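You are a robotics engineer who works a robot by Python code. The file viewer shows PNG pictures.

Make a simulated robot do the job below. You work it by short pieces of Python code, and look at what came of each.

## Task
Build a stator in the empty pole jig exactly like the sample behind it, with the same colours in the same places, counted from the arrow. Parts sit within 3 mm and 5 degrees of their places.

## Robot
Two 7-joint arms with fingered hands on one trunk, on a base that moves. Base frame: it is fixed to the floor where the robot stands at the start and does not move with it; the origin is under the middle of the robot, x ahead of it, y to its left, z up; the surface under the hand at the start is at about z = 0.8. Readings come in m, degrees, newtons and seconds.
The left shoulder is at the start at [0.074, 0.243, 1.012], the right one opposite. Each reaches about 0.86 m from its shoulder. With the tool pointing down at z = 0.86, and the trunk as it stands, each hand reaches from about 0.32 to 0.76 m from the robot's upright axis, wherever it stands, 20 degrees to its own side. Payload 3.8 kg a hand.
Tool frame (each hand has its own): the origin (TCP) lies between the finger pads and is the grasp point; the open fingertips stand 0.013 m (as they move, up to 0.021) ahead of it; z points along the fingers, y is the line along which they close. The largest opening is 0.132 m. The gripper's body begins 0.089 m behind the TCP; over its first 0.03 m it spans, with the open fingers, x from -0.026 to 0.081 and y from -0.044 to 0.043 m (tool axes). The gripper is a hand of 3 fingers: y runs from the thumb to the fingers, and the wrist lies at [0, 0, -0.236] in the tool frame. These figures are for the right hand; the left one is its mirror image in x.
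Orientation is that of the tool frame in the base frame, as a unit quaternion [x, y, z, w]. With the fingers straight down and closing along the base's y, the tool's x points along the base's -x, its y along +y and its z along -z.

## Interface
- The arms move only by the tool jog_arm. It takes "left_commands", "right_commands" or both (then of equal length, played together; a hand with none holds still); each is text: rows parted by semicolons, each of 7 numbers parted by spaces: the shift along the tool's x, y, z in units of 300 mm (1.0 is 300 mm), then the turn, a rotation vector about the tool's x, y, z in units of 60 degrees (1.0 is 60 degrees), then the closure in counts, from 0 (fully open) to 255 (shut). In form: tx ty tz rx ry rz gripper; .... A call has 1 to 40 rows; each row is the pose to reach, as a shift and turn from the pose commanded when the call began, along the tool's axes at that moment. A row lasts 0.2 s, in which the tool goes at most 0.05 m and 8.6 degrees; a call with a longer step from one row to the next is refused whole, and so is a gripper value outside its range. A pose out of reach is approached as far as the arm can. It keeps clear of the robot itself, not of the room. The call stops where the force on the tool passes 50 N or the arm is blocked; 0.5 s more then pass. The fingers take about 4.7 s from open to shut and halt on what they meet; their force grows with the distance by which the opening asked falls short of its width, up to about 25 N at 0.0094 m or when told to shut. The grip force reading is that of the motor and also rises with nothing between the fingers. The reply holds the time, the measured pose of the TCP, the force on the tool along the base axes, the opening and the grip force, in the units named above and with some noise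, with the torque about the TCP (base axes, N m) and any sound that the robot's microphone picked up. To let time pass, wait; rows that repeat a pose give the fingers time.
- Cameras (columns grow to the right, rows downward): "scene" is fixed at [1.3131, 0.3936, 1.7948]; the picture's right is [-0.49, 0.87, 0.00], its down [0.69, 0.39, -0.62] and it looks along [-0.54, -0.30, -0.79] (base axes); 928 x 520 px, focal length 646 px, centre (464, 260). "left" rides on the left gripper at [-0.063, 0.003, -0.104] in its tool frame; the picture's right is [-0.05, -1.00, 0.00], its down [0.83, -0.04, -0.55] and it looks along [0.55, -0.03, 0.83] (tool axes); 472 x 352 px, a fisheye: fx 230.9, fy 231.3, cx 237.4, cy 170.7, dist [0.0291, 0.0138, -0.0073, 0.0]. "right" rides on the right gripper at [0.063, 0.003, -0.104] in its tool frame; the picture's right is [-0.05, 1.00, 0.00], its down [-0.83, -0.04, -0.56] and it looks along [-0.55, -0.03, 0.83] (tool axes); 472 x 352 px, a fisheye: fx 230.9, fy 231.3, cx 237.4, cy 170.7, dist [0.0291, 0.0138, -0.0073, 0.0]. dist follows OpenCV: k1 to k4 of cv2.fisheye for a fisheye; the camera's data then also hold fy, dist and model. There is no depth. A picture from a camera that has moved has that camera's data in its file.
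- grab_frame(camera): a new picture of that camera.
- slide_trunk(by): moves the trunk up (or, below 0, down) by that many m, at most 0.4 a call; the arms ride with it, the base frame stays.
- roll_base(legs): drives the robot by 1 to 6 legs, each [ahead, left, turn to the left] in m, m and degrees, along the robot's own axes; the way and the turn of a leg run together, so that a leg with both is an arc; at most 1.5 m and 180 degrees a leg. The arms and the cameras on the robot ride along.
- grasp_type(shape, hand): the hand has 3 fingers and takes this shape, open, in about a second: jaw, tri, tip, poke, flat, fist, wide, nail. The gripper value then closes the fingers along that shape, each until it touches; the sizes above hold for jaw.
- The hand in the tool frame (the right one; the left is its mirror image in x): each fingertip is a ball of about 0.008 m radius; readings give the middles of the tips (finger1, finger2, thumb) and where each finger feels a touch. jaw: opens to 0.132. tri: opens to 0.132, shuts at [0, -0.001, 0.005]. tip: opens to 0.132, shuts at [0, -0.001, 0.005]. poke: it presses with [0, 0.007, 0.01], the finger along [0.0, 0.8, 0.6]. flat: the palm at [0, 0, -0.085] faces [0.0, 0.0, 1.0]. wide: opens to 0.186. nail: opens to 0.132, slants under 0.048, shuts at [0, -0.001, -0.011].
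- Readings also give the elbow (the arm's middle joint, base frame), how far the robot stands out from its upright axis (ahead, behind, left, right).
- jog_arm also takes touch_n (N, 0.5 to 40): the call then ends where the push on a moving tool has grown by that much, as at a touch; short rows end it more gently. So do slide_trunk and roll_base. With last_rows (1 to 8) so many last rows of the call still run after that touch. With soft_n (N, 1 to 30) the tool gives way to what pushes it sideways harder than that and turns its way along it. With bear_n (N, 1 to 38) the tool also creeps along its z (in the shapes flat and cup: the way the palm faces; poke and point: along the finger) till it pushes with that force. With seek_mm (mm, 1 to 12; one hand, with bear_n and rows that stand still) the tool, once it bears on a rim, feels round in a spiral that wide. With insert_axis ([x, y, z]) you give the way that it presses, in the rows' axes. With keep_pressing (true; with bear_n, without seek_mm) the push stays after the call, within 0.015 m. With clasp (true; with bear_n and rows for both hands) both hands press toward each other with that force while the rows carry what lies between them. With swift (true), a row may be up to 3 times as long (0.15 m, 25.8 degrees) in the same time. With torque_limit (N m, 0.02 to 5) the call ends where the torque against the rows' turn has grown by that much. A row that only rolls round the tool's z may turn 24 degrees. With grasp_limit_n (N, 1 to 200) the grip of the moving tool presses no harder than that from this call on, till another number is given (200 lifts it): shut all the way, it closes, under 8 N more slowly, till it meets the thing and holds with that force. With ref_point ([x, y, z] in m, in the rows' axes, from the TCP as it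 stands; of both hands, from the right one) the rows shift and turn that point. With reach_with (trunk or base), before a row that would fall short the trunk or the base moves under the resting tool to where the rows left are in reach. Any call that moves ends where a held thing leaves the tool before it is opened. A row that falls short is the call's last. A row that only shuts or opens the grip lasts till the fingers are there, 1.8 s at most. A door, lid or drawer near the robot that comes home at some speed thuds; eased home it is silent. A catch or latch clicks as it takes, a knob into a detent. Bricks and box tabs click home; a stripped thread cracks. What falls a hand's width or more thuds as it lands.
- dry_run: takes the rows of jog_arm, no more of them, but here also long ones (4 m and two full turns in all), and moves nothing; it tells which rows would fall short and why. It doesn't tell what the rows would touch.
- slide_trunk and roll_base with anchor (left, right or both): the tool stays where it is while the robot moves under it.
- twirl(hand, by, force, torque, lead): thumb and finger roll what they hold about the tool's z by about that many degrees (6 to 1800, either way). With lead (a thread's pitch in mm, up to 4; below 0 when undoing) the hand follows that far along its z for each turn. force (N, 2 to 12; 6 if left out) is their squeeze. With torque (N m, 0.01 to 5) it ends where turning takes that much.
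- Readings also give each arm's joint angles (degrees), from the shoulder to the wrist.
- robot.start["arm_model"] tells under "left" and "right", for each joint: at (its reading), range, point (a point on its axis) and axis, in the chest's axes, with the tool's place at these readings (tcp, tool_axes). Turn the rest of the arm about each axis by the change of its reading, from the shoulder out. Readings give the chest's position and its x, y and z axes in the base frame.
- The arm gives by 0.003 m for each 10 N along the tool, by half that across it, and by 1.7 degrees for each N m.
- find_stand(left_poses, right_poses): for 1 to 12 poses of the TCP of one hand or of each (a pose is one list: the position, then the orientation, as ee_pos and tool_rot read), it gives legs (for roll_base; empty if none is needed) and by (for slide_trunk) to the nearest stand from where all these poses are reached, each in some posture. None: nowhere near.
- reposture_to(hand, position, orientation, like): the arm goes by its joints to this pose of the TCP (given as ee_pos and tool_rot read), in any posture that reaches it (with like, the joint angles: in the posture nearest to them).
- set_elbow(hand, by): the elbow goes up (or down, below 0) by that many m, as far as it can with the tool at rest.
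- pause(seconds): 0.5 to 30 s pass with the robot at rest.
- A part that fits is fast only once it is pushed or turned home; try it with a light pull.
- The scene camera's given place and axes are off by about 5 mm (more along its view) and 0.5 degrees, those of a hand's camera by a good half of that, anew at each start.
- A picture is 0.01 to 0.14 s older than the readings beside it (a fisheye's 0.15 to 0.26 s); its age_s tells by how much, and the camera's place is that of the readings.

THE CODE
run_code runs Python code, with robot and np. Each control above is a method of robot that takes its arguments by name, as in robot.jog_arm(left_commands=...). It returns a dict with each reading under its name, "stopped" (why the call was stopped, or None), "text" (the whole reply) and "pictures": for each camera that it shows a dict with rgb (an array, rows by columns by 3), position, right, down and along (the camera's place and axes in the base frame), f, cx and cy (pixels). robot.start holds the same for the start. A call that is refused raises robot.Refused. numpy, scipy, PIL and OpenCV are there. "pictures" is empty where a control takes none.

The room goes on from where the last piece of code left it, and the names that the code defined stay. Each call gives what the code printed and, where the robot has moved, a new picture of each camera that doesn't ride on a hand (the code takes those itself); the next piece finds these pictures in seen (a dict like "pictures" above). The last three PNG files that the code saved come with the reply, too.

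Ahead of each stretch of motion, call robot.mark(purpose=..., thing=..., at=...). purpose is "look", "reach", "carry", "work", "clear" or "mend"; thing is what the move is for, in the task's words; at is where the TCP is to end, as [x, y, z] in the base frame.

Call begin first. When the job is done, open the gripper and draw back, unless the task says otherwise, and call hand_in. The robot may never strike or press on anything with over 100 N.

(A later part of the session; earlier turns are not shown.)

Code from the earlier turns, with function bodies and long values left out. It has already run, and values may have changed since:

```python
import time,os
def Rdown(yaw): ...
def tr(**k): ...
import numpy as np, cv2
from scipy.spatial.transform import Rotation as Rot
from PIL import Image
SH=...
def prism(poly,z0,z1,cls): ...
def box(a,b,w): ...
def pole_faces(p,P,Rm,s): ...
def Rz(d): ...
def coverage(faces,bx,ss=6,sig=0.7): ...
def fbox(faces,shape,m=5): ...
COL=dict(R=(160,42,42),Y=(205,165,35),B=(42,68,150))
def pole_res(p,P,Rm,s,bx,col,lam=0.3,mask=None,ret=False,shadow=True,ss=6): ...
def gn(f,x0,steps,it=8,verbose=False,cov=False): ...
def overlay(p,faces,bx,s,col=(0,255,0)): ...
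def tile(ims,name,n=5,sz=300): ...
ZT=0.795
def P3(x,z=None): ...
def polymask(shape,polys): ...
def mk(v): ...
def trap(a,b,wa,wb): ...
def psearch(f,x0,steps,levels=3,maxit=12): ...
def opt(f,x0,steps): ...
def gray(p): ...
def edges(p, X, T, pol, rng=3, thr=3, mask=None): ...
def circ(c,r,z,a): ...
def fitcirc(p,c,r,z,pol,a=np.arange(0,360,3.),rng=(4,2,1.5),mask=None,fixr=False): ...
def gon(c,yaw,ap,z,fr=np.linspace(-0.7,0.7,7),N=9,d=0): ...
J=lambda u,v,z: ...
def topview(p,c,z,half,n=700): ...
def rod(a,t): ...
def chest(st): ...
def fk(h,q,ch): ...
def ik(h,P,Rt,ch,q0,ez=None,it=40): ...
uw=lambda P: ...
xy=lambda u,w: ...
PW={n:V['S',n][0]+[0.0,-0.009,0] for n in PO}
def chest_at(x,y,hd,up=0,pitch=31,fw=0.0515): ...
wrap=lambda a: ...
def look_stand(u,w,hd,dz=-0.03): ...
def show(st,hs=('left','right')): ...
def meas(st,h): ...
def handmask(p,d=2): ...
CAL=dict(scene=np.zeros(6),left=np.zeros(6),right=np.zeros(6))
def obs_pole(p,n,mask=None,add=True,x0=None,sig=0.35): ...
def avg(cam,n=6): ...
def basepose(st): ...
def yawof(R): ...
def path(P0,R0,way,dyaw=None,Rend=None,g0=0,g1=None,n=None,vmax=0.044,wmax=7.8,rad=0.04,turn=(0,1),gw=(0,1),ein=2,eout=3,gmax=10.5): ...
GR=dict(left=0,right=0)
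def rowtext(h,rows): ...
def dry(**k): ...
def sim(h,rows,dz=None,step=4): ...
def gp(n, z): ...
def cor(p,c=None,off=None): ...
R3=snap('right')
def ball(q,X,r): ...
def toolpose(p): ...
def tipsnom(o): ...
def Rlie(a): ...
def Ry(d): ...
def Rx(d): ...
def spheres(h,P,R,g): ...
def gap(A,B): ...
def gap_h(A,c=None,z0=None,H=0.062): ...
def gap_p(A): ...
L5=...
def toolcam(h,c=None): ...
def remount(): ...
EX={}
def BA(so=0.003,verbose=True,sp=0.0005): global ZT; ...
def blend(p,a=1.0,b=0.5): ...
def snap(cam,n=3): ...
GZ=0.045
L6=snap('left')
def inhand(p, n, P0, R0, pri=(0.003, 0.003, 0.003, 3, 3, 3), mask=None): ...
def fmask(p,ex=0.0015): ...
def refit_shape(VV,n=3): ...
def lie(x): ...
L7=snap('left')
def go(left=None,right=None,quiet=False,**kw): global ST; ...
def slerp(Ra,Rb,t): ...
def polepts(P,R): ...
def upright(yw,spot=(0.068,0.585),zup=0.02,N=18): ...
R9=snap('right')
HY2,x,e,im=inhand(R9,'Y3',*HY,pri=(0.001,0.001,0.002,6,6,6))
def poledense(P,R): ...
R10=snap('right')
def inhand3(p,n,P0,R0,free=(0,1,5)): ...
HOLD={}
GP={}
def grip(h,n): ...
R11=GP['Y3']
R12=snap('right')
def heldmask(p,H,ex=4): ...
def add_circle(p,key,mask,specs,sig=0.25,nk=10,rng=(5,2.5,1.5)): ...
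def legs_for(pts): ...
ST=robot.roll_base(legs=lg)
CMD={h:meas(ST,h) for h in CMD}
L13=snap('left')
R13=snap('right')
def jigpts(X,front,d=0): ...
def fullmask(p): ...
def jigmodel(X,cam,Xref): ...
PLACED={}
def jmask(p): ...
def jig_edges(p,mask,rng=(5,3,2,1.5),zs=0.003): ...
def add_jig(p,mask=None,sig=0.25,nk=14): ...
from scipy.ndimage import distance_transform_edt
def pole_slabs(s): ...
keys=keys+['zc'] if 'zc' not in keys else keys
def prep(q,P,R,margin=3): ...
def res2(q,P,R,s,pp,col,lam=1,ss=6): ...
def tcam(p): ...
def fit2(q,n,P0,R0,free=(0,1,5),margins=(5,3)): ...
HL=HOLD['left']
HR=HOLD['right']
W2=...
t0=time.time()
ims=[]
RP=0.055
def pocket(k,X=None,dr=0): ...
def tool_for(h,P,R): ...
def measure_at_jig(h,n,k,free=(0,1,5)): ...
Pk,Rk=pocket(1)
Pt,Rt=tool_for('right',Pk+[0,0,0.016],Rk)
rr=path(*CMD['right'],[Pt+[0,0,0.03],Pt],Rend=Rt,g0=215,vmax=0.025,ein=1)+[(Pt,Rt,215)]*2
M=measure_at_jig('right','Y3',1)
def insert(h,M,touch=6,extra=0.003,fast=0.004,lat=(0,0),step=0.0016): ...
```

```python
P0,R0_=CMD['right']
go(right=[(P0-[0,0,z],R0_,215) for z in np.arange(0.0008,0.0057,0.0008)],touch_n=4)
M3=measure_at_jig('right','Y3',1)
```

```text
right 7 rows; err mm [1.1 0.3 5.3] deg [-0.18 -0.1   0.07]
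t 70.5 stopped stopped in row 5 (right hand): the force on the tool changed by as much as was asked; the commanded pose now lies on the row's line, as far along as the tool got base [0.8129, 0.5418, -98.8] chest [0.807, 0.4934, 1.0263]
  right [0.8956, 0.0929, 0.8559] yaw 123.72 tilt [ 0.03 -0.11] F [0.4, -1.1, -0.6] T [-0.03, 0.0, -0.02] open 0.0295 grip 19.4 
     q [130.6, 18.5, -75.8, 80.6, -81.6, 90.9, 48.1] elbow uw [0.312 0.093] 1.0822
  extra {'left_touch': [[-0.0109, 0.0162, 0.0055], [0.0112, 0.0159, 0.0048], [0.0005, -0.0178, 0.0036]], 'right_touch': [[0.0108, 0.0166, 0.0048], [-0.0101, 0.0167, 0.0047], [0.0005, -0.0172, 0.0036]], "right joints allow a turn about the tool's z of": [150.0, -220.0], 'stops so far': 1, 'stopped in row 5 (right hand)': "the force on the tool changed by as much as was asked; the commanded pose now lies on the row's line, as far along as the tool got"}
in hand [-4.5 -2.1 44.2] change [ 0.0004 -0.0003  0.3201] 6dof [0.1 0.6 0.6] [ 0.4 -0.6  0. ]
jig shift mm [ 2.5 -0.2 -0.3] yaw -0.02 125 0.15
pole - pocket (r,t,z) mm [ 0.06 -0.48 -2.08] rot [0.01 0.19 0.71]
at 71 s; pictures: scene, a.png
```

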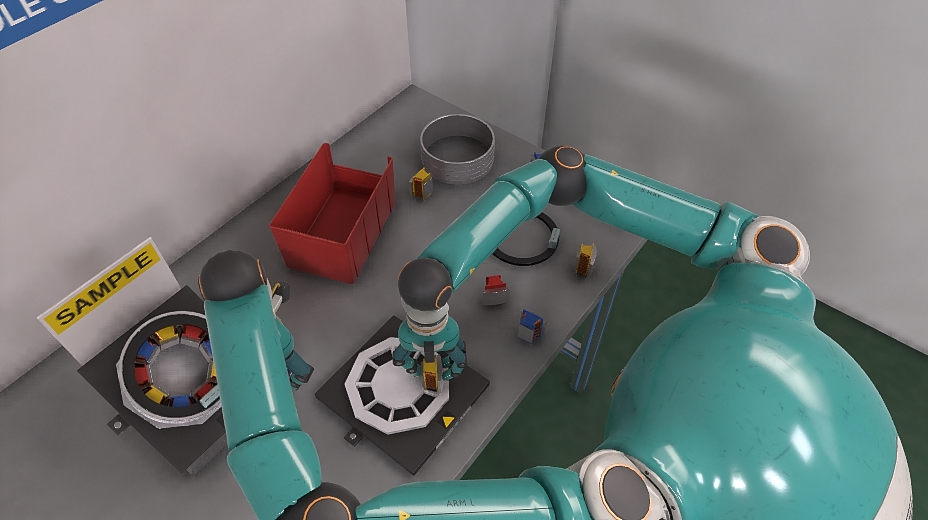

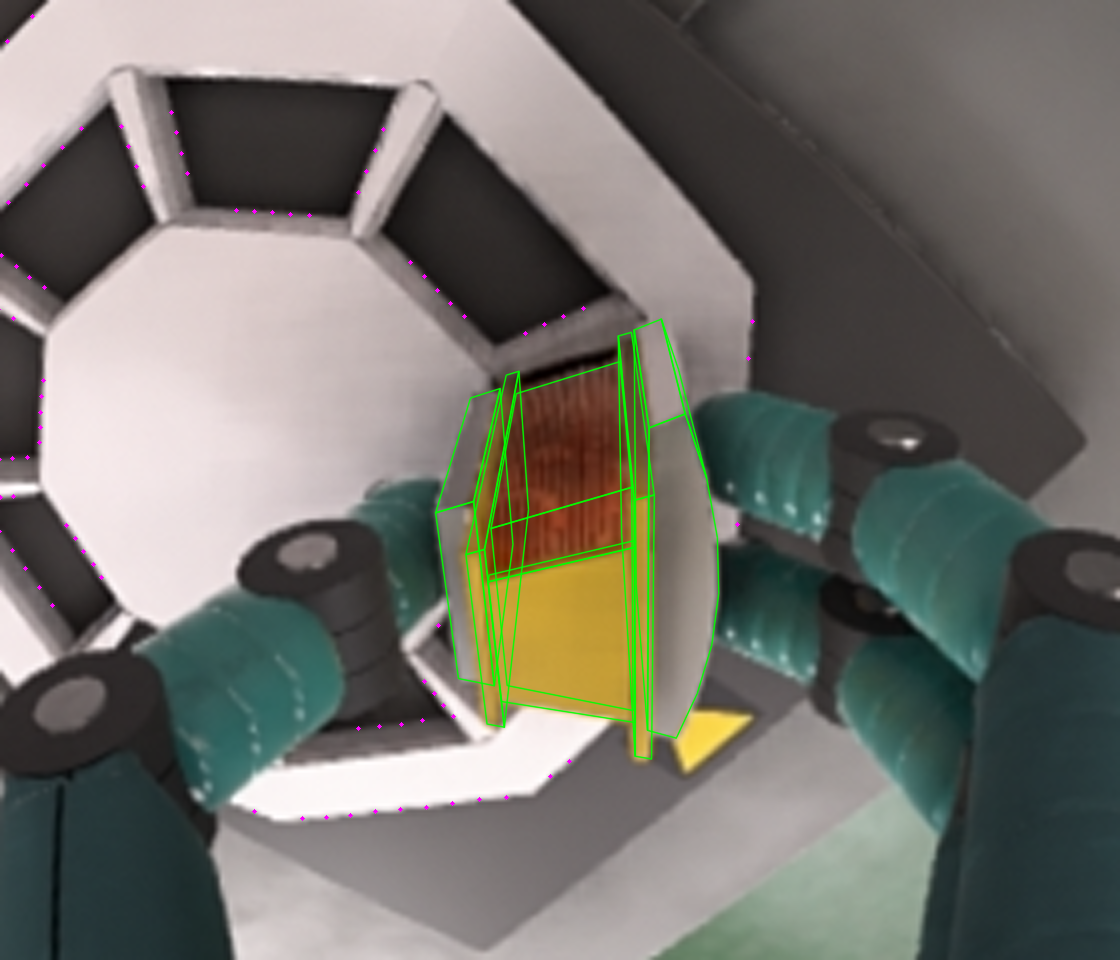

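```python
def pocket(k,X=None,dr=0):
    X=EX['jig'] if X is None else X; R=Rz(X[3]+40*k); return X[:3]+R@[RP+dr,0,-0.0095],R
add_jig(M3['p']); BA(so=0.001,sp=0.001,verbose=False); print(EX['jig'])
def release(h,n,k):
    robot.mark(purpose='clear',thing=NAME[n[0]],at=(CMD[h][0]+[0,0,0.05]).tolist())
    go(**{h:[(*CMD[h],162)]},quiet=True); PLACED[k]=n; HOLD[h]=None; print('released',ST[h+'_opening'],ST[h+'_contact_force'])
NAME=dict(R='red pole',Y='yellow pole',B='blue pole')
def obstacles(skip=()):
    pts=[poledense(*pocket(k))[0] for k in PLACED if k not in skip]+[poledense(P3(PW[n]),Rz(PW[n][2]))[0] for n in TODO if n not in skip]
    pts=np.vstack(pts); return pts,np.zeros(len(pts))
TODO=['B2','Y1','B1','R1','R3','R2','Y2']
def plan_reach(n,dyaw=None,via=[]):
    h='right'; P0=CMD[h][0]; hov=gp(n,ZT+0.088); Rt=Rdown(PW[n][2]); up=np.r_[P0[:2],0.922]
    L=np.linalg.norm(hov-up)+0.09
    r=path(*CMD[h],[up]+via+[hov+[0,0,0.03],hov],Rend=Rt,dyaw=dyaw,g0=162,g1=148,gw=(0,0.5),turn=(0.045/L,0.95),rad=[0.028]+[0.06]*len(via)+[0.04],ein=2,eout=3,vmax=0.042)+[(hov,Rt,148)]*2
    O=obstacles(); print('clear mm',[round(gap(spheres(h,*a),O)*1000) for a in r]); return r
def plan_carry(h,n,k,dyaw=None,dr=0.0,lift=True,via=[]):
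    Pk,Rk=pocket(k,dr=dr); Pt,Rt=tool_for(h,Pk+[0,0,0.018],Rk); P0=CMD[h][0]
    way=([np.r_[P0[:2],0.937]] if lift else [])+via+[np.r_[Pt[:2]+Rk[:2,0]*dr,0.942],Pt]
    L=sum(np.linalg.norm(b-a) for a,b in zip([P0]+way[:-1],way))
    r=path(*CMD[h],way,Rend=Rt,dyaw=dyaw,g0=215,turn=(0.03/L,1-0.07/L),rad=([0.04] if lift else [])+[0.06]*len(via)+[0.022],ein=2,eout=5,vmax=0.042)+[(Pt,Rt,215)]*2
    O=obstacles(skip=(n,)); 
    from scipy.spatial import cKDTree
    T=cKDTree(O[0]); print('clear mm',[round(min(gap(spheres(h,a[0],a[1],190),O),T.query(poledense(a[0]+a[1]@HOLD[h][0],a[1]@HOLD[h][1])[0])[0].min())*1000) for a in r]); return r
def ok(h,r):
    t=robot.dry_run(**{h+'_commands':rowtext(h,r)})['text']
    if not t.startswith('every row is in reach'): print(t); return False
    return True
release('right','Y3',1)
rr=plan_reach('B2')
if ok('right',rr):
    robot.mark(purpose='reach',thing='blue pole',at=gp('B2',ZT+GZ).tolist()); go(right=rr)
    ll=plan_carry('left','B3',5,lift=False)
    if ok('left',ll):
        robot.mark(purpose='carry',thing='blue pole',at=tool_for('left',*pocket(5))[0].tolist()); go(left=ll); M=measure_at_jig('left','B3',5)
```

```text
jig right [ 0.9295  0.0467  0.8217 81.9102] 125 0.15
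[ 0.9279  0.0468  0.8221 81.9474  0.0841  0.0079  0.043   0.0665  0.0441  0.0661  0.0178  0.2986  0.0169]
released 0.0494 [-0.8, -0.4, -0.2]
clear mm [7, 14, 31, 36, 36, 49, 54, 46, 45, 42, 30, 25, 25, 25]
right 14 rows; err mm [-1.2  0.6  1.3] deg [ 0.16 -0.    0.  ]
t 74.8 stopped None base [0.8129, 0.5418, -98.8] chest [0.8069, 0.4934, 1.0263]
  right [0.7247, 0.1923, 0.8884] yaw 178.22 tilt [0.   0.16] F [0.2, -0.4, 0.1] T [-0.02, -0.02, -0.01] open 0.0554 grip 0.0 
     q [120.7, 48.9, -62.5, 124.4, -76.3, 97.9, 7.1] elbow uw [0.134 0.092] 1.077
  extra {'left_mean force': [-0.19, 0.04, -3.25], 'left_touch': [[-0.0111, 0.017, 0.0059], [0.0111, 0.0161, 0.0046], [-0.0004, -0.0175, 0.004]], 'right_mean force': [-0.01, -0.54, 0.26], "right joints allow a turn about the tool's z of": [170.0, -180.0], 'stops so far': 1}
clear mm [181, 161, 133, 106, 83, 69, 59, 52, 49, 49, 49]
left 11 rows; err mm [0.8 0.1 1.5] deg [ 0.23  0.02 -0.11]
t 77.2 stopped None base [0.8129, 0.5418, -98.8] chest [0.8069, 0.4934, 1.0262]
  left [0.94, -0.0101, 0.8781] yaw 281.71 tilt [-0.02  0.23] F [0.1, -0.2, -2.8] T [-0.01, -0.02, -0.03] open 0.0295 grip 18.2 
     q [133.9, 73.6, -94.6, 101.5, -72.0, 83.5, -105.6] elbow uw [0.894 0.022] 1.1383
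  extra {'left_mean force': [-0.04, -0.18, -3.31], 'left_touch': [[-0.0105, 0.0169, 0.0052], [0.0112, 0.0155, 0.005], [-0.0001, -0.0181, 0.0035]], 'right_mean force': [0.08, 0.23, 0.11], "left joints allow a turn about the tool's z of": [60.0, -290.0], 'stops so far': 1}
in hand [ 0.7 -2.8 46. ] change [ 0.0002 -0.0001  0.3515] 6dof [-0.   0.2 -0.4] [-0.5 -0.2 -0. ]
jig shift mm [ 0.6 -0.2 -0.1] yaw -0.1 76 0.11
pole - pocket (r,t,z) mm [-0.25  0.69 19.12] rot [0.04 0.2  0.34]
at 77 s; pictures: scene, a.png
```

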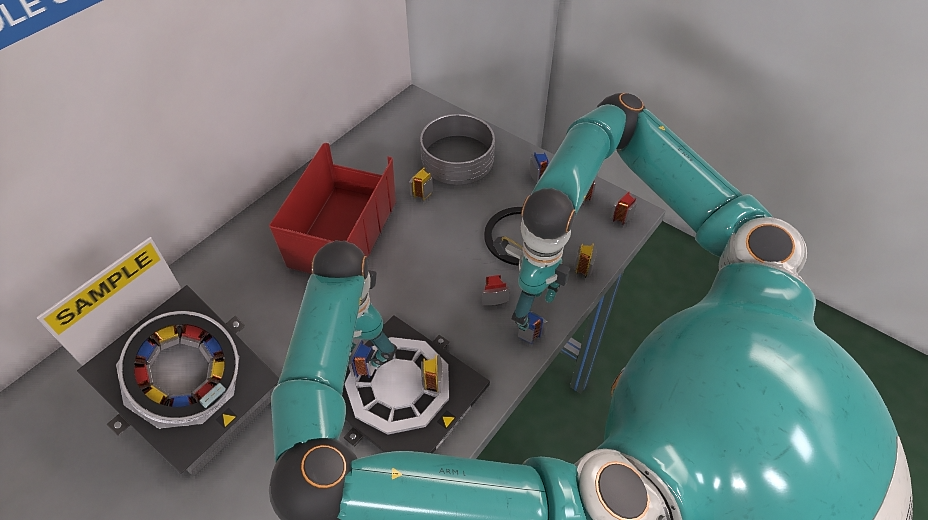

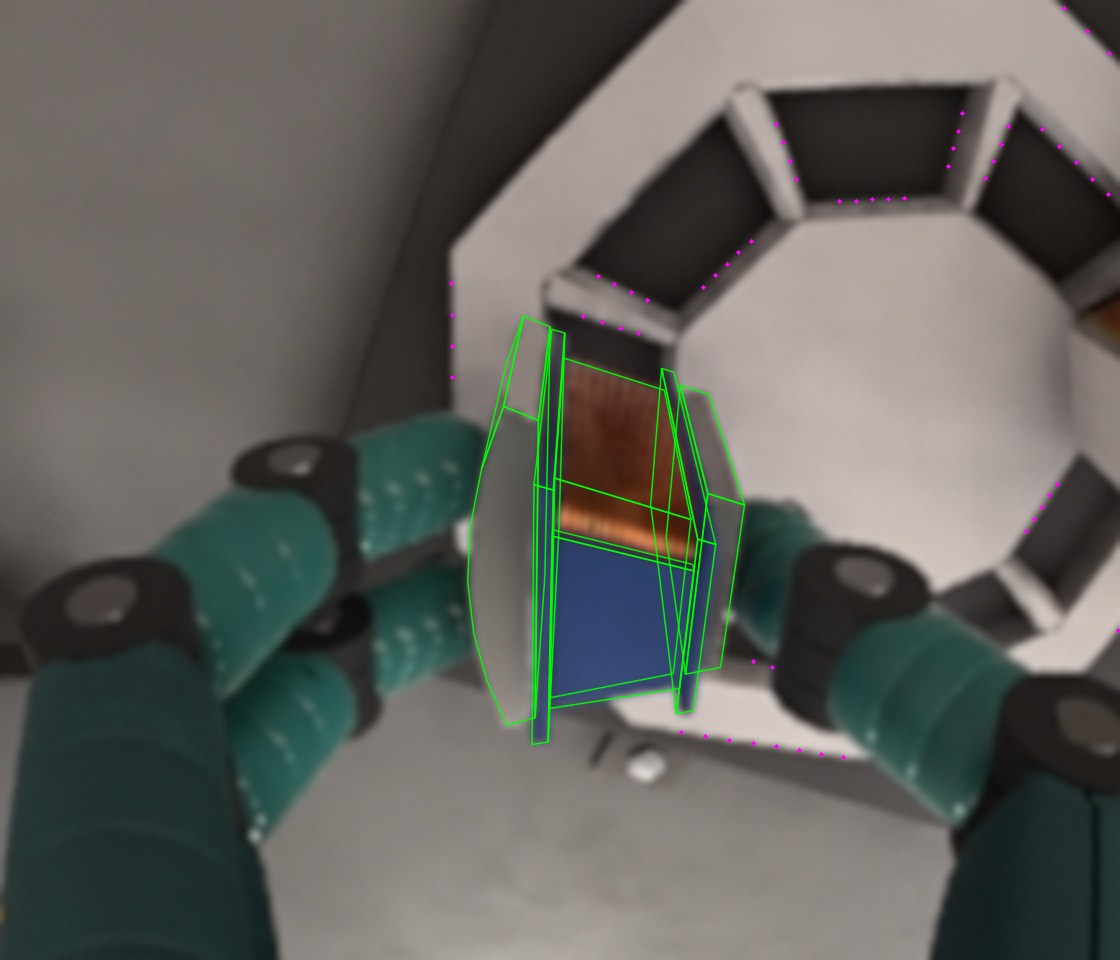

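```python
add_jig(M['p'])
insert('left',M,touch=5,extra=0.0055); M2=measure_at_jig('left','B3',5)
```

```text
jig left [ 0.9285  0.0466  0.8221 81.8457] 76 0.11
left 14 rows; err mm [ 0.7 -0.2  3.1] deg [0.11 0.01 0.18]
t 80.7 stopped stopped in row 14 (left hand): the force on the tool changed by as much as was asked; the commanded pose now lies on the row's line, as far along as the tool got base [0.8129, 0.5418, -98.8] chest [0.8069, 0.4936, 1.0262]
  left [0.9396, -0.0107, 0.8573] yaw 281.71 tilt [-0.02  0.23] F [1.1, 1.2, -1.5] T [0.05, 0.01, 0.0] open 0.0296 grip 18.3 
     q [131.7, 73.2, -94.9, 102.1, -73.6, 81.5, -105.2] elbow uw [0.89  0.029] 1.1306
  extra {'left_touch': [[-0.0104, 0.0173, 0.005], [0.0111, 0.0157, 0.0053], [-0.0004, -0.0182, 0.004]], "left joints allow a turn about the tool's z of": [60.0, -290.0], 'stops so far': 1, 'stopped in row 14 (left hand)': "the force on the tool changed by as much as was asked; the commanded pose now lies on the row's line, as far along as the tool got"}
went down mm 20.4 of 19.1
in hand [ 0.9 -2.9 46. ] change [-0.0001  0.0002 -0.1604] 6dof [0.  0.  0.1] [0. 0. 0.]
jig shift mm [ 0.2  0.  -0.9] yaw -0.16 86 0.12
pole - pocket (r,t,z) mm [ 0.37  0.54 -0.81] rot [0.03 0.21 0.26]
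at 81 s; pictures: scene, a.png
```

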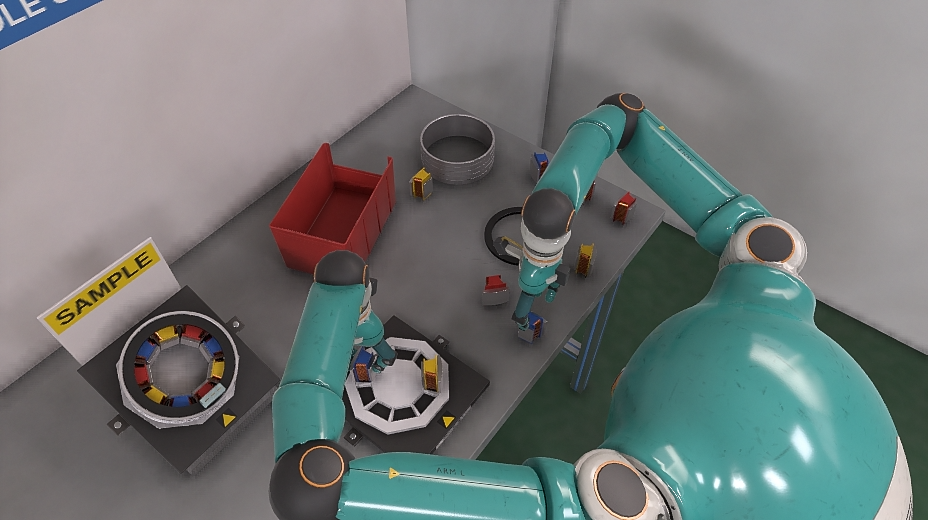

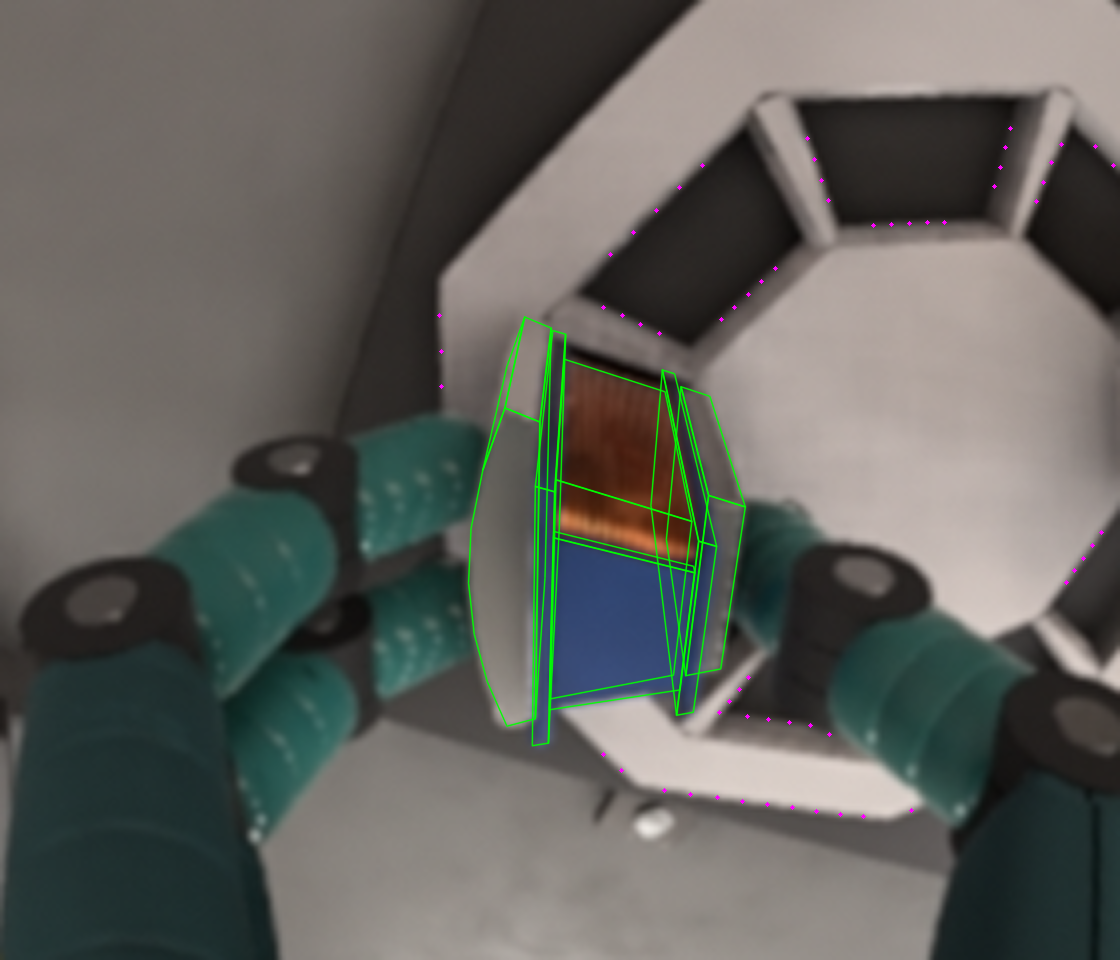

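```python
add_jig(M2['p']); release('left','B3',5)
P0=CMD['left'][0]; Pp=np.r_[xy(0.87,0.16),0.955]
ll=path(*CMD['left'],[np.r_[P0[:2],0.935],Pp],g0=162,g1=90,gw=(0.25,1),rad=0.03)
if ok('left',ll):
    robot.mark(purpose='clear',thing='blue pole',at=Pp.tolist()); go(left=ll)
def aim(n):
    p=snap('right'); q=cor(p); x,e,im=obs_pole(p,n,mask=fmask(p),add=False)
    H,y,e,im=fit2(q,n,P3(x),Rz(x[2]),margins=(3,)); x=np.r_[H[0][:2],x[2]+y[2]]
    b=fit2(q,n,*H,free=(0,1,2,5),margins=(3,))
    off=CMD['right'][0]-toolpose(p)[0]
    print(n,'seen',x,'vs map',x-PW[n],'err',round(e),'free z',(b[1][:3]*1000).round(1),'cmd-meas',(off*1000).round(1))
    good=np.linalg.norm((x-PW[n])[:2])<0.008 and abs((x-PW[n])[2])<5
    if good: PW[n]=x+np.r_[off[:2],0]
    tile([p['rgb'],im],'b.png',n=2,sz=500); return good
def grip(h,n):
    tg=gp(n,ZT+GZ); Rt=Rdown(PW[n][2])
    robot.mark(purpose='reach',thing=NAME[n[0]],at=tg.tolist())
    r=path(*CMD[h],[tg+[0,0,0.028],tg],Rend=Rt,g0=GR[h],vmax=0.018,ein=1,eout=2)+[(tg,Rt,215)]*2
    go(**{h:r},grasp_limit_n=20,quiet=True)
    p=snap(h); P,R=toolpose(p); P=(P+CMD[h][0])/2; R=slerp(R,CMD[h][1],0.5); H0=(R.T@(P3(PW[n])-P),R.T@Rz(PW[n][2]))
    H1=inhand3(p,n,*H0)[0]; HOLD[h],y,e,im=fit2(tcam(p),n,*H1,margins=(3,)); GP[n]=p
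    b=fit2(tcam(p),n,*HOLD[h],free=range(6),margins=(3,))
    print('open',ST[h+'_opening'],'F',ST[h+'_contact_force'],'in hand',(HOLD[h][0]*1000).round(1),round(e),'6dof',(b[1][:3]*1000).round(1),b[1][3:].round(1))
    tile([p['rgb'],im],'c.png',n=2,sz=500)
    return 0.027<ST[h+'_opening']<0.036 and not ST['stopped'] and abs(HOLD[h][0][0])<0.007
def show(st,hs=('left','right')):
    print('t',st['clock'],'stopped',st['stopped'])
    for h in hs:
        R=Rot.from_quat(st[h+'_tool_rot']).as_matrix()
        print(' ',h,st[h+'_ee_pos'],'yaw %.2f'%(yawof(R)%360),'tilt',np.degrees(R[:2,2]).round(2),'F',st.get(h+'_mean force',st[h+'_contact_force']),'T',st[h+'_torque'],'open',st[h+'_opening'],'grip',st[h+'_gripper_force'],'\n     q',st[h+'_joint angles'],'elbow uw',uw(st[h+'_elbow']).round(3),st[h+'_elbow'][2])
    ex={k:v for k,v in st.items() if k not in robot.start and not any(s in k for s in ('touch','mean force','joints allow','stop'))}
    if ex: print('  extra',ex)
BA(so=0.001,sp=0.001,verbose=False); print(EX['jig'][:4])
if aim('B2') and grip('right','B2'):
    TODO.remove('B2'); rr=plan_carry('right','B2',2,dr=0.006); print(ok('right',rr))
```

```text
jig left [ 0.9281  0.0468  0.8212 81.7877] 86 0.12
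released 0.0467 [0.4, 0.3, 0.3]
left 10 rows; err mm [ 0.7  2.5 -1.4] deg [-0.13  0.1   0.11]
t 84.3 stopped None base [0.8129, 0.5418, -98.8] chest [0.8059, 0.4951, 1.0266]
  left [1.149, 0.0221, 0.9536] yaw 281.82 tilt [-0.13  0.1 ] F [0.3, -0.1, 0.2] T [0.0, 0.02, 0.0] open 0.0829 grip 0.1 
     q [134.9, 102.8, -88.1, 101.7, -71.5, 99.7, -130.9] elbow uw [ 0.986 -0.107] 1.1306
  extra {"left joints allow a turn about the tool's z of": [40.0, -300.0], 'stops so far': 1}
[ 0.928   0.0468  0.8219 81.8587]
B2 seen [  0.7279   0.1922 178.2917] vs map [-0.0001  0.0005  0.0779] err 44 free z [0. 0. 0.] cmd-meas [ 0.7 -1.  -0.6]
open 0.032 F [1.0, -0.6, -0.1] in hand [ 0.1 -1.1 44.5] 47 6dof [-0.1 -0.1 -0.2] [ 0.3  0.7 -0.2]
clear mm [45, 47, 59, 69, 77, 62, 35, 22, 9, 5, 3, 3, 3, 3]
True
at 86 s; pictures: scene, b.png, c.png
```

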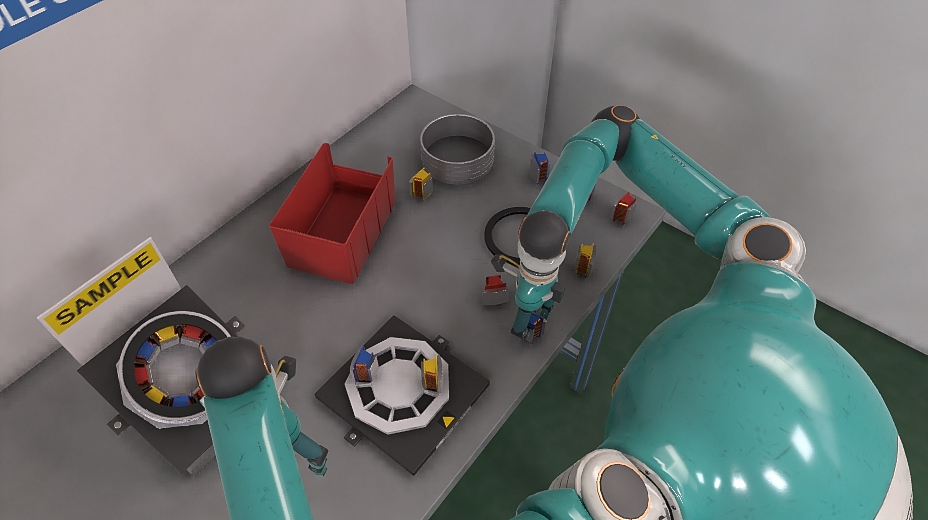

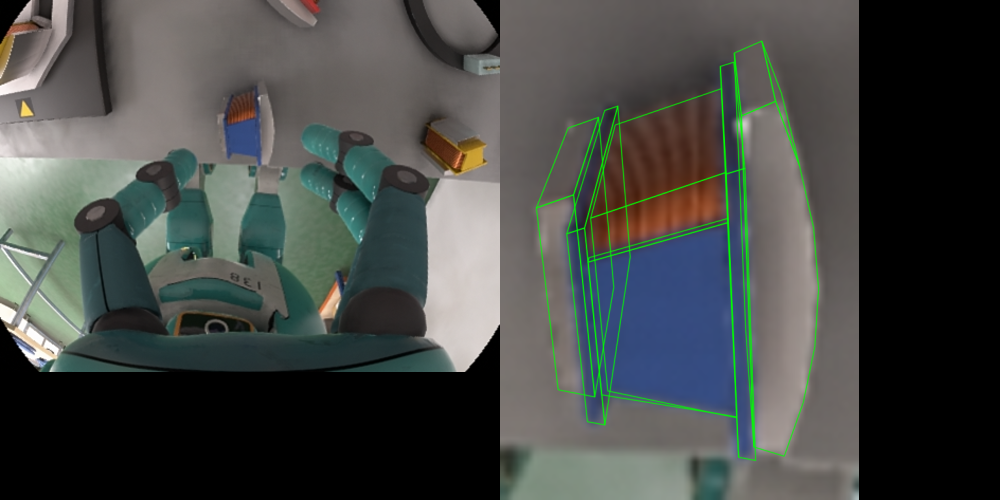

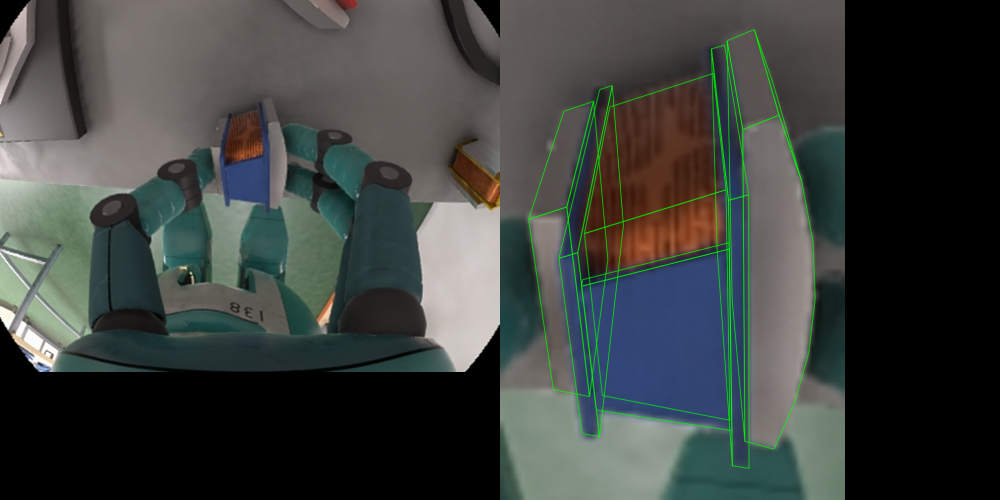

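```python
from scipy.spatial import cKDTree
def plan_carry(h,n,k,dyaw=None,via=[],turn=None):
    lo,hi=(k-1)%9 in PLACED,(k+1)%9 in PLACED
    off=np.array([0.011,0,0] if lo and hi else [0.003,0.004*(1 if lo else -1),0] if lo or hi else [0,0,0.])
    Pk,Rk=pocket(k); off=Rk@off; Pt,Rt=tool_for(h,Pk+off+[0,0,0.018],Rk); P0=CMD[h][0]
    way=[np.r_[P0[:2],0.937]]+via+[np.r_[(Pt+off)[:2],0.945],Pt]
    L=sum(np.linalg.norm(b-a) for a,b in zip([P0]+way[:-1],way))
    r=path(*CMD[h],way,Rend=Rt,dyaw=dyaw,g0=215,turn=turn or (0.03/L,1-0.07/L),rad=[0.04]+[0.06]*len(via)+[0.022],ein=2,eout=6,vmax=0.042)+[(Pt,Rt,215)]*2
    O=obstacles(skip=(n,)); T=cKDTree(O[0])
    print('clear mm',[round(min(gap(spheres(h,a[0],a[1],190),O),T.query(poledense(a[0]+a[1]@HOLD[h][0],a[1]@HOLD[h][1])[0])[0].min())*1000) for a in r],'left hand',round(min(gap(spheres(h,a[0],a[1],190),spheres('left',*CMD['left'],GR['left'])) for a in r),3)); return r
def carry(n,k,**kw):
    r=plan_carry('right',n,k,**kw)
    if not ok('right',r): return None
    robot.mark(purpose='carry',thing=NAME[n[0]],at=tool_for('right',*pocket(k))[0].tolist()); go(right=r)
    return measure_at_jig('right',n,k)
def insert(h,M,touch=5,extra=0.0055,lat=(0,0),step=0.0016):
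    P0,R0_=CMD[h]; dyaw=np.degrees(Rot.from_matrix(M['dR']).as_rotvec()[2]); dR=Rz(dyaw*0.7)
    d=M['dP']-(dR-np.eye(3))@(M['Pp']-M['Pt'])+M['Rk']@[lat[0],lat[1],0]; D=-d[2]
    fr=[0.4,0.75,0.93,1] if np.linalg.norm(d[:2])>0.008 else [0.55,0.9,1] if np.linalg.norm(d[:2])>0.003 else [0.7,1]
    fast=max(D-0.0135,0.001)
    r=[(P0+np.r_[d[:2]*f,-fast*(i+1)/len(fr)],dR@R0_,215) for i,f in enumerate(fr)]+[(P0+np.r_[d[:2],-z],dR@R0_,215) for z in np.arange(fast+step,D+extra+1e-4,step)]
    z0=(ST[h+'_ee_pos'][2]+P0[2])/2
    go(**{h:r},touch_n=touch); w=z0-ST[h+'_ee_pos'][2]; print('went down mm %.1f of %.1f'%(w*1000,D*1000)); return w>D-0.0025
M=carry('B2',2)
```

```text
clear mm [45, 48, 61, 70, 81, 51, 31, 23, 12, 7, 6, 6, 6, 6] left hand 0.162
right 14 rows; err mm [-0.6 -1.7 -1.2] deg [-0.13 -0.14  0.17]
t 89.3 stopped None
  right [0.8701, 0.0597, 0.8737] yaw 162.43 tilt [ 0.16 -0.02] F [0.07, -0.25, -3.48] T [0.0, 0.0, -0.03] open 0.0317 grip 20.0 
     q [130.4, 21.0, -74.0, 76.4, -81.6, 93.7, 3.0] elbow uw [0.3   0.098] 1.0863
in hand [ 0.1 -1.1 44.5] change [-0.      0.      0.2455] 6dof [-0.2  0.1  0.3] [-0.2  0.7 -0.2]
jig shift mm [-0.2 -0.2 -0.7] yaw 0.12 71 0.12
pole - pocket (r,t,z) mm [ 2.97  4.6  18.13] rot [0.07 0.13 0.3 ]
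at 89 s; pictures: scene, a.png
```

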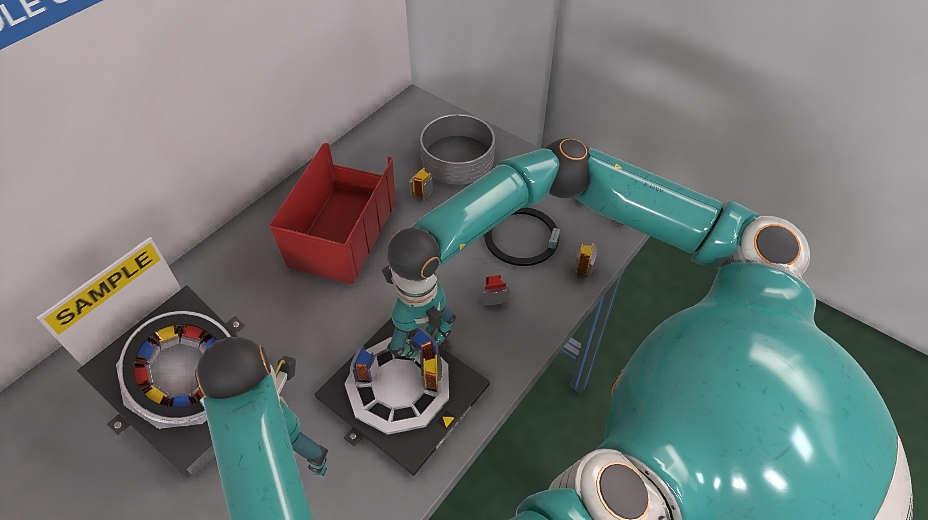

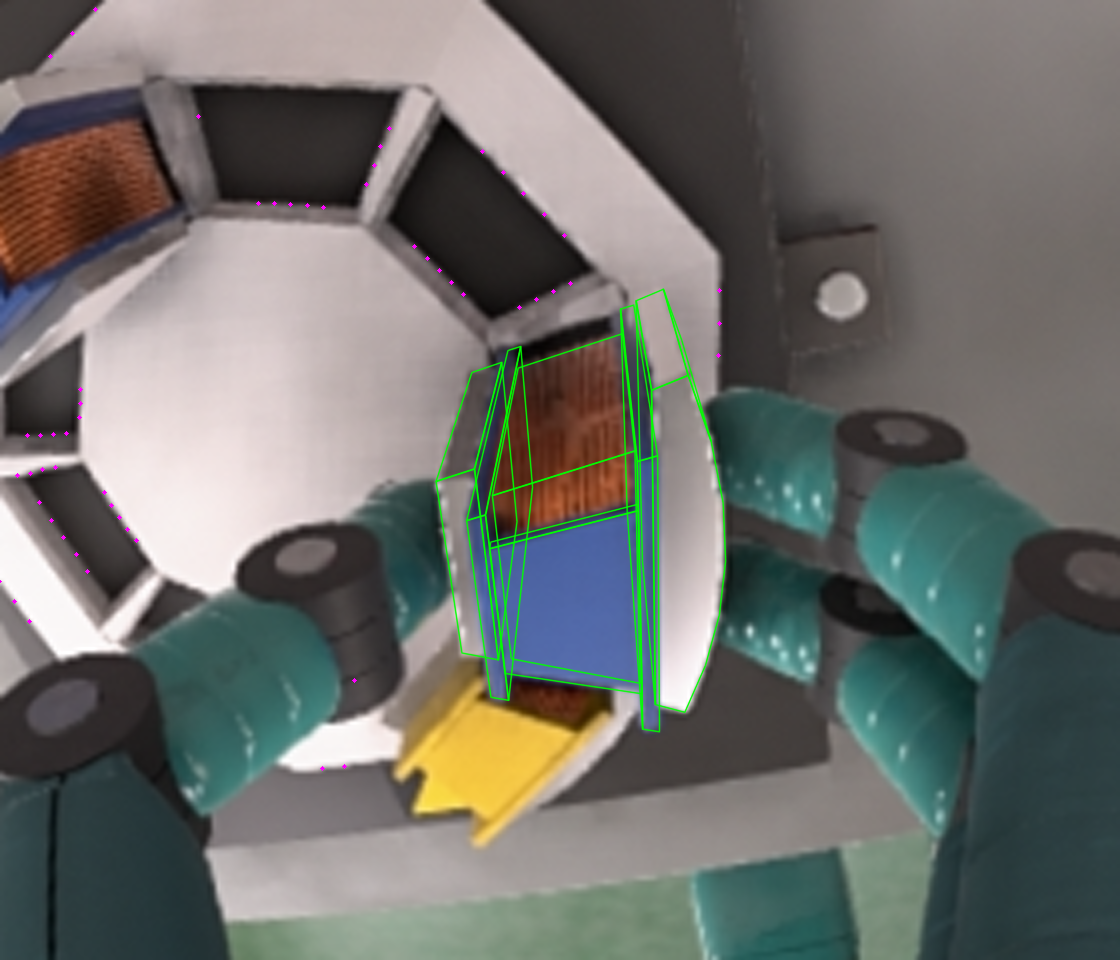

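```python
add_jig(M['p']); good=insert('right',M); M2=measure_at_jig('right','B2',2); print(good)
```

```text
jig right [ 0.9279  0.0465  0.8212 81.9775] 71 0.12
right 14 rows; err mm [0.1 1.4 5.1] deg [-0.04  0.09 -0.21]
t 92.7 stopped stopped in row 14 (right hand): the force on the tool changed by as much as was asked; the commanded pose now lies on the row's line, as far along as the tool got
  right [0.8747, 0.0654, 0.8572] yaw 161.93 tilt [0. 0.] F [0.3, 0.0, -1.5] T [0.01, 0.01, -0.05] open 0.0319 grip 20.9 
     q [129.0, 20.4, -75.0, 77.4, -82.8, 92.2, 4.6] elbow uw [0.298 0.097] 1.0774
went down mm 16.8 of 18.1
in hand [-0.1 -1.8 44.5] change [-0.0006 -0.0002 -0.0615] 6dof [-0.   0.6  0.8] [ 0.7 -0.2 -0.1]
jig shift mm [0.6 0.9 0.2] yaw 0.07 67 0.1
pole - pocket (r,t,z) mm [ 0.23 -0.73  0.3 ] rot [ 0.09  0.   -0.24]
True
at 93 s; pictures: scene, a.png
```

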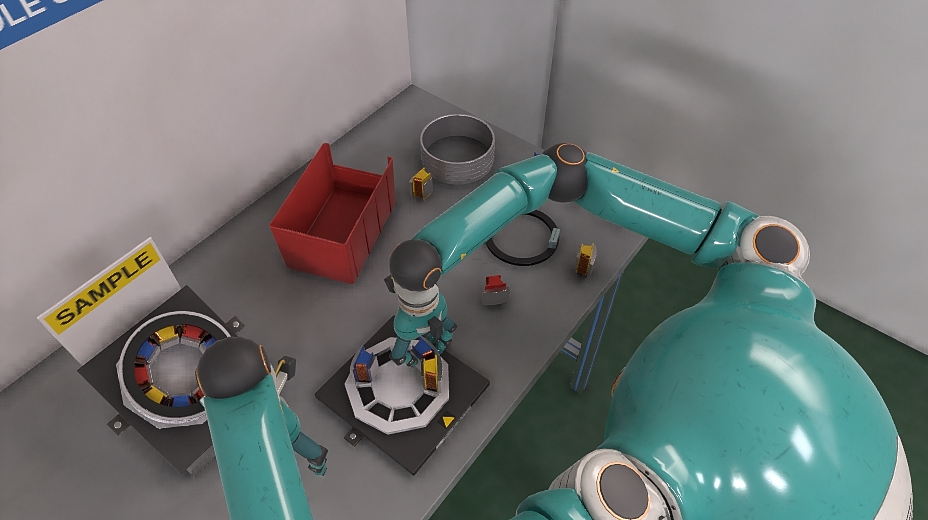

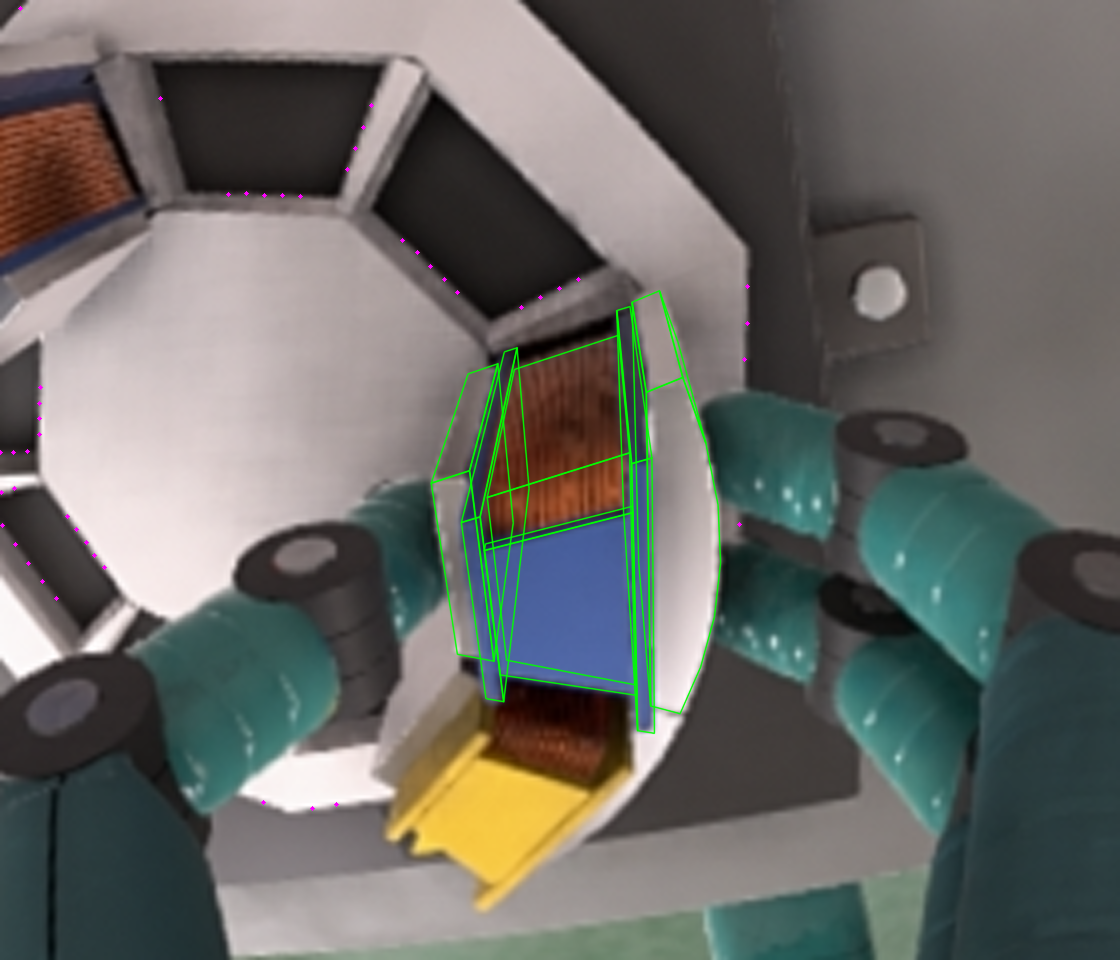

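```python
def fetch(n,**kw):
    r=plan_reach(n,**kw)
    if not ok('right',r): return False
    robot.mark(purpose='reach',thing=NAME[n[0]],at=gp(n,ZT+GZ).tolist()); go(right=r)
    if ST['stopped'] or not aim(n): return False
    if not grip('right',n): return False
    TODO.remove(n); return True
release('right','B2',2)
if fetch('Y1'):
    r=plan_carry('right','Y1',7); print(ok('right',r)); sim('right',r)
```

```text
released 0.0483 [-0.1, 0.4, -0.2]
clear mm [7, 20, 36, 39, 63, 57, 57, 49, 53, 52, 45, 45, 32, 25, 25, 25]
right 16 rows; err mm [-0.  -0.6  0.1] deg [ 0.1   0.13 -0.11]
t 97.2 stopped None
  right [0.5403, 0.2163, 0.8872] yaw 105.98 tilt [-0.13  0.1 ] F [0.1, 0.25, -0.23] T [0.01, -0.01, 0.02] open 0.0556 grip 0.1 
     q [118.1, 90.2, -67.0, 136.8, -70.3, 90.5, 50.2] elbow uw [-0.042 -0.048] 1.1077
Y1 seen [  0.5406   0.2151 104.4834] vs map [-0.0003  0.0001 -1.607 ] err 42 free z [0.  0.1 0.1] cmd-meas [0.1 0.  0. ]
open 0.032 F [0.4, 1.0, -0.4] in hand [-0.7 -1.1 44.2] 55 6dof [ 0.   0.  -0.1] [0. 0. 0.]
clear mm [113, 113, 125, 122, 89, 60, 44, 48, 63, 69, 38, 26, 27, 31, 46, 39, 33, 30, 30, 30, 30, 30] left hand 0.05
True
0 [114.  90. -69. 139. -76.  87.  53.] 0.0 tcp [0.24  0.054] 0.856 el [-0.042 -0.048] 1.099
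4 [128.  74. -67. 128. -65.  96.  86.] 0.0 tcp [0.313 0.07 ] 0.938 el [0.022 0.015] 1.132
8 [137.  46. -75. 107. -68.  93. 123.] 0.0 tcp [0.463 0.102] 0.941 el [0.166 0.081] 1.153
12 [144.  19. -80.  71. -68.  92. 146.] 0.0 tcp [0.614 0.135] 0.943 el [0.322 0.071] 1.157
16 [145.  -4. -84.  34. -68.  93. 148.] 0.0 tcp [0.703 0.155] 0.908 el [0.438 0.02 ] 1.115
20 [142.  -4. -85.  38. -70.  90. 150.] 0.0 tcp [0.703 0.155] 0.875 el [0.432 0.029] 1.101
21 [142.  -4. -85.  38. -70.  90. 150.] 0.0 tcp [0.703 0.155] 0.875 el [0.432 0.029] 1.101
at 100 s; pictures: scene, b.png, c.png
```

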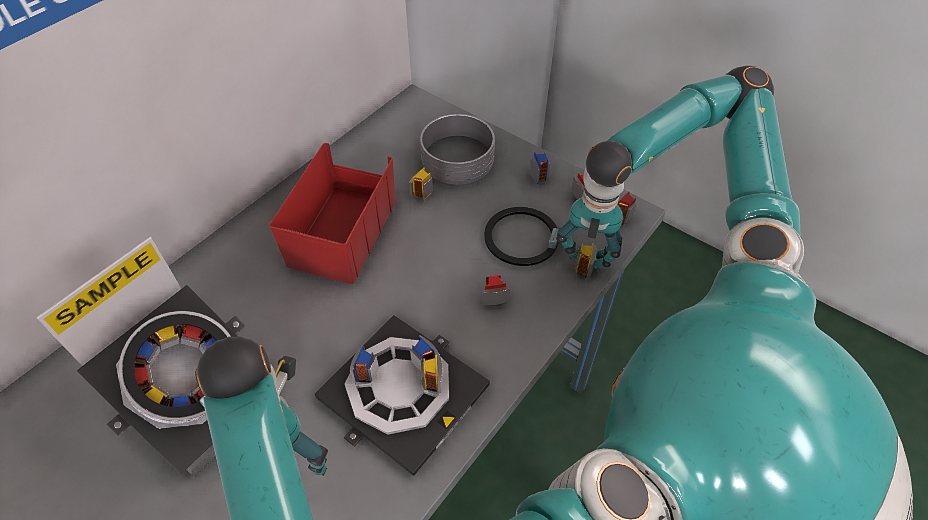

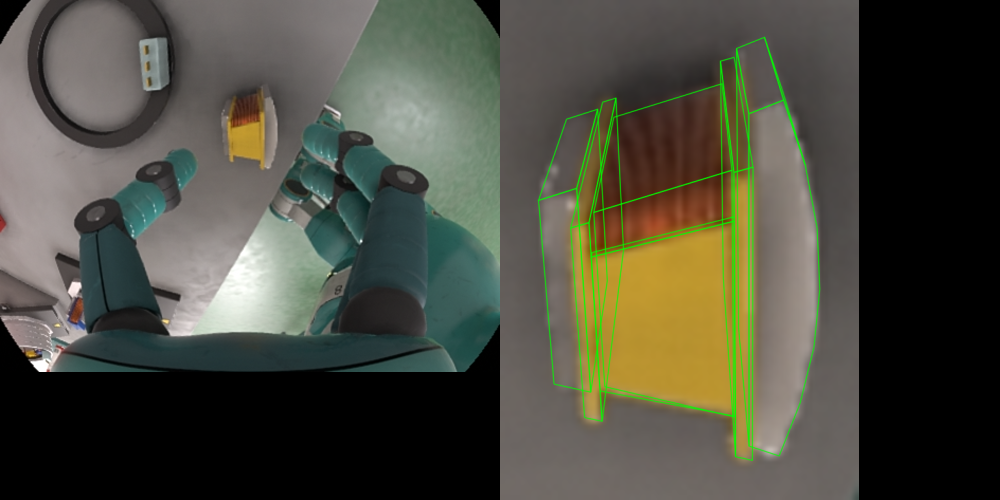

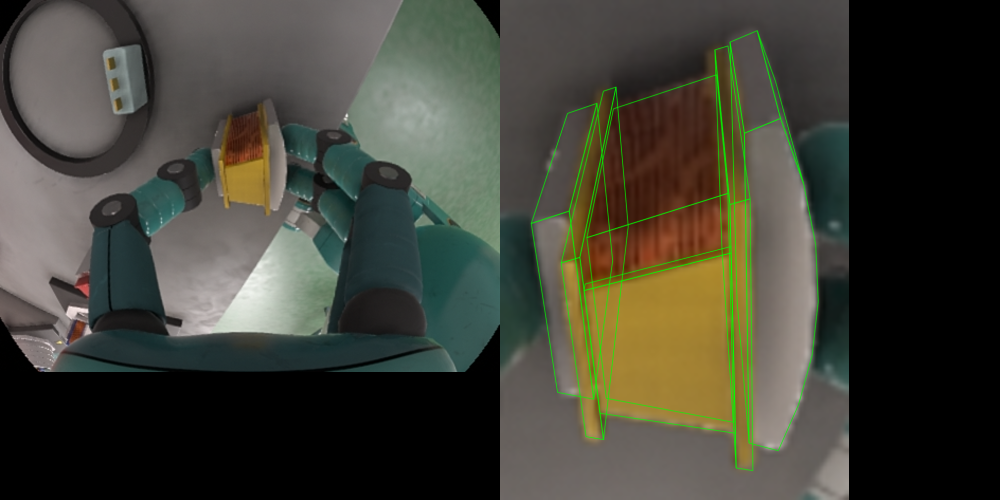

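```python
def place(n,k,lim=0.008,**kw):
    global M,M2
    M=carry(n,k,**kw)
    if M is None or ST['stopped']: return False
    if np.linalg.norm(M['X'][:3]-EX['jig'][:3])>0.004 or np.linalg.norm(M['dP'][:2])>lim: return False
    os.replace('a.png','b.png'); add_jig(M['p']); good=insert('right',M); M2=measure_at_jig('right',n,k); return good
print(place('Y1',7))
```

```text
clear mm [113, 113, 125, 122, 89, 60, 44, 48, 63, 69, 38, 26, 27, 31, 46, 39, 33, 30, 30, 30, 30, 30] left hand 0.05
right 22 rows; err mm [ 0.9 -0.9  1.1] deg [-0.02  0.16  0.09]
t 104.0 stopped None
  right [0.985, 0.0485, 0.8757] yaw 1.94 tilt [-0.32 -0.17] F [0.13, -0.12, -3.61] T [-0.02, 0.01, 0.01] open 0.0305 grip 19.9 
     q [142.3, -3.8, -86.2, 38.1, -68.6, 89.8, 150.3] elbow uw [0.434 0.027] 1.1021
in hand [-0.1 -1.3 44.2] change [-0.0002  0.0006  0.1433] 6dof [0.  0.  0.2] [0.  0.3 0. ]
jig shift mm [ 0.9 -0.6 -0.2] yaw 0.12 51 0.11
pole - pocket (r,t,z) mm [-0.23  0.6  19.25] rot [0.   0.14 0.14]
jig right [ 0.9289  0.0461  0.8217 81.9752] 51 0.11
right 13 rows; err mm [-0.   0.   5.1] deg [0.07 0.16 0.14]
t 106.9 stopped stopped in row 12 (right hand): the force on the tool changed by as much as was asked; the commanded pose now lies on the row's line, as far along as the tool got
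  right [0.9848, 0.0484, 0.8569] yaw 1.94 tilt [-0.4  -0.09] F [0.0, -0.8, -1.5] T [0.04, -0.02, -0.01] open 0.0304 grip 19.7 
     q [140.6, -3.7, -87.0, 39.5, -69.3, 88.0, 151.0] elbow uw [0.43  0.032] 1.0962
went down mm 18.5 of 19.3
in hand [-0.4 -1.2 44.2] change [ 0.     -0.0002 -0.3119] 6dof [ 0.  -0.1  0. ] [0. 0. 0.]
jig shift mm [ 1.1 -0.8 -0.2] yaw 0.03 48 0.11
pole - pocket (r,t,z) mm [-0.28  0.31  0.87] rot [ 0.03  0.2  -0.09]
True
at 107 s; pictures: scene, b.png, a.png
```

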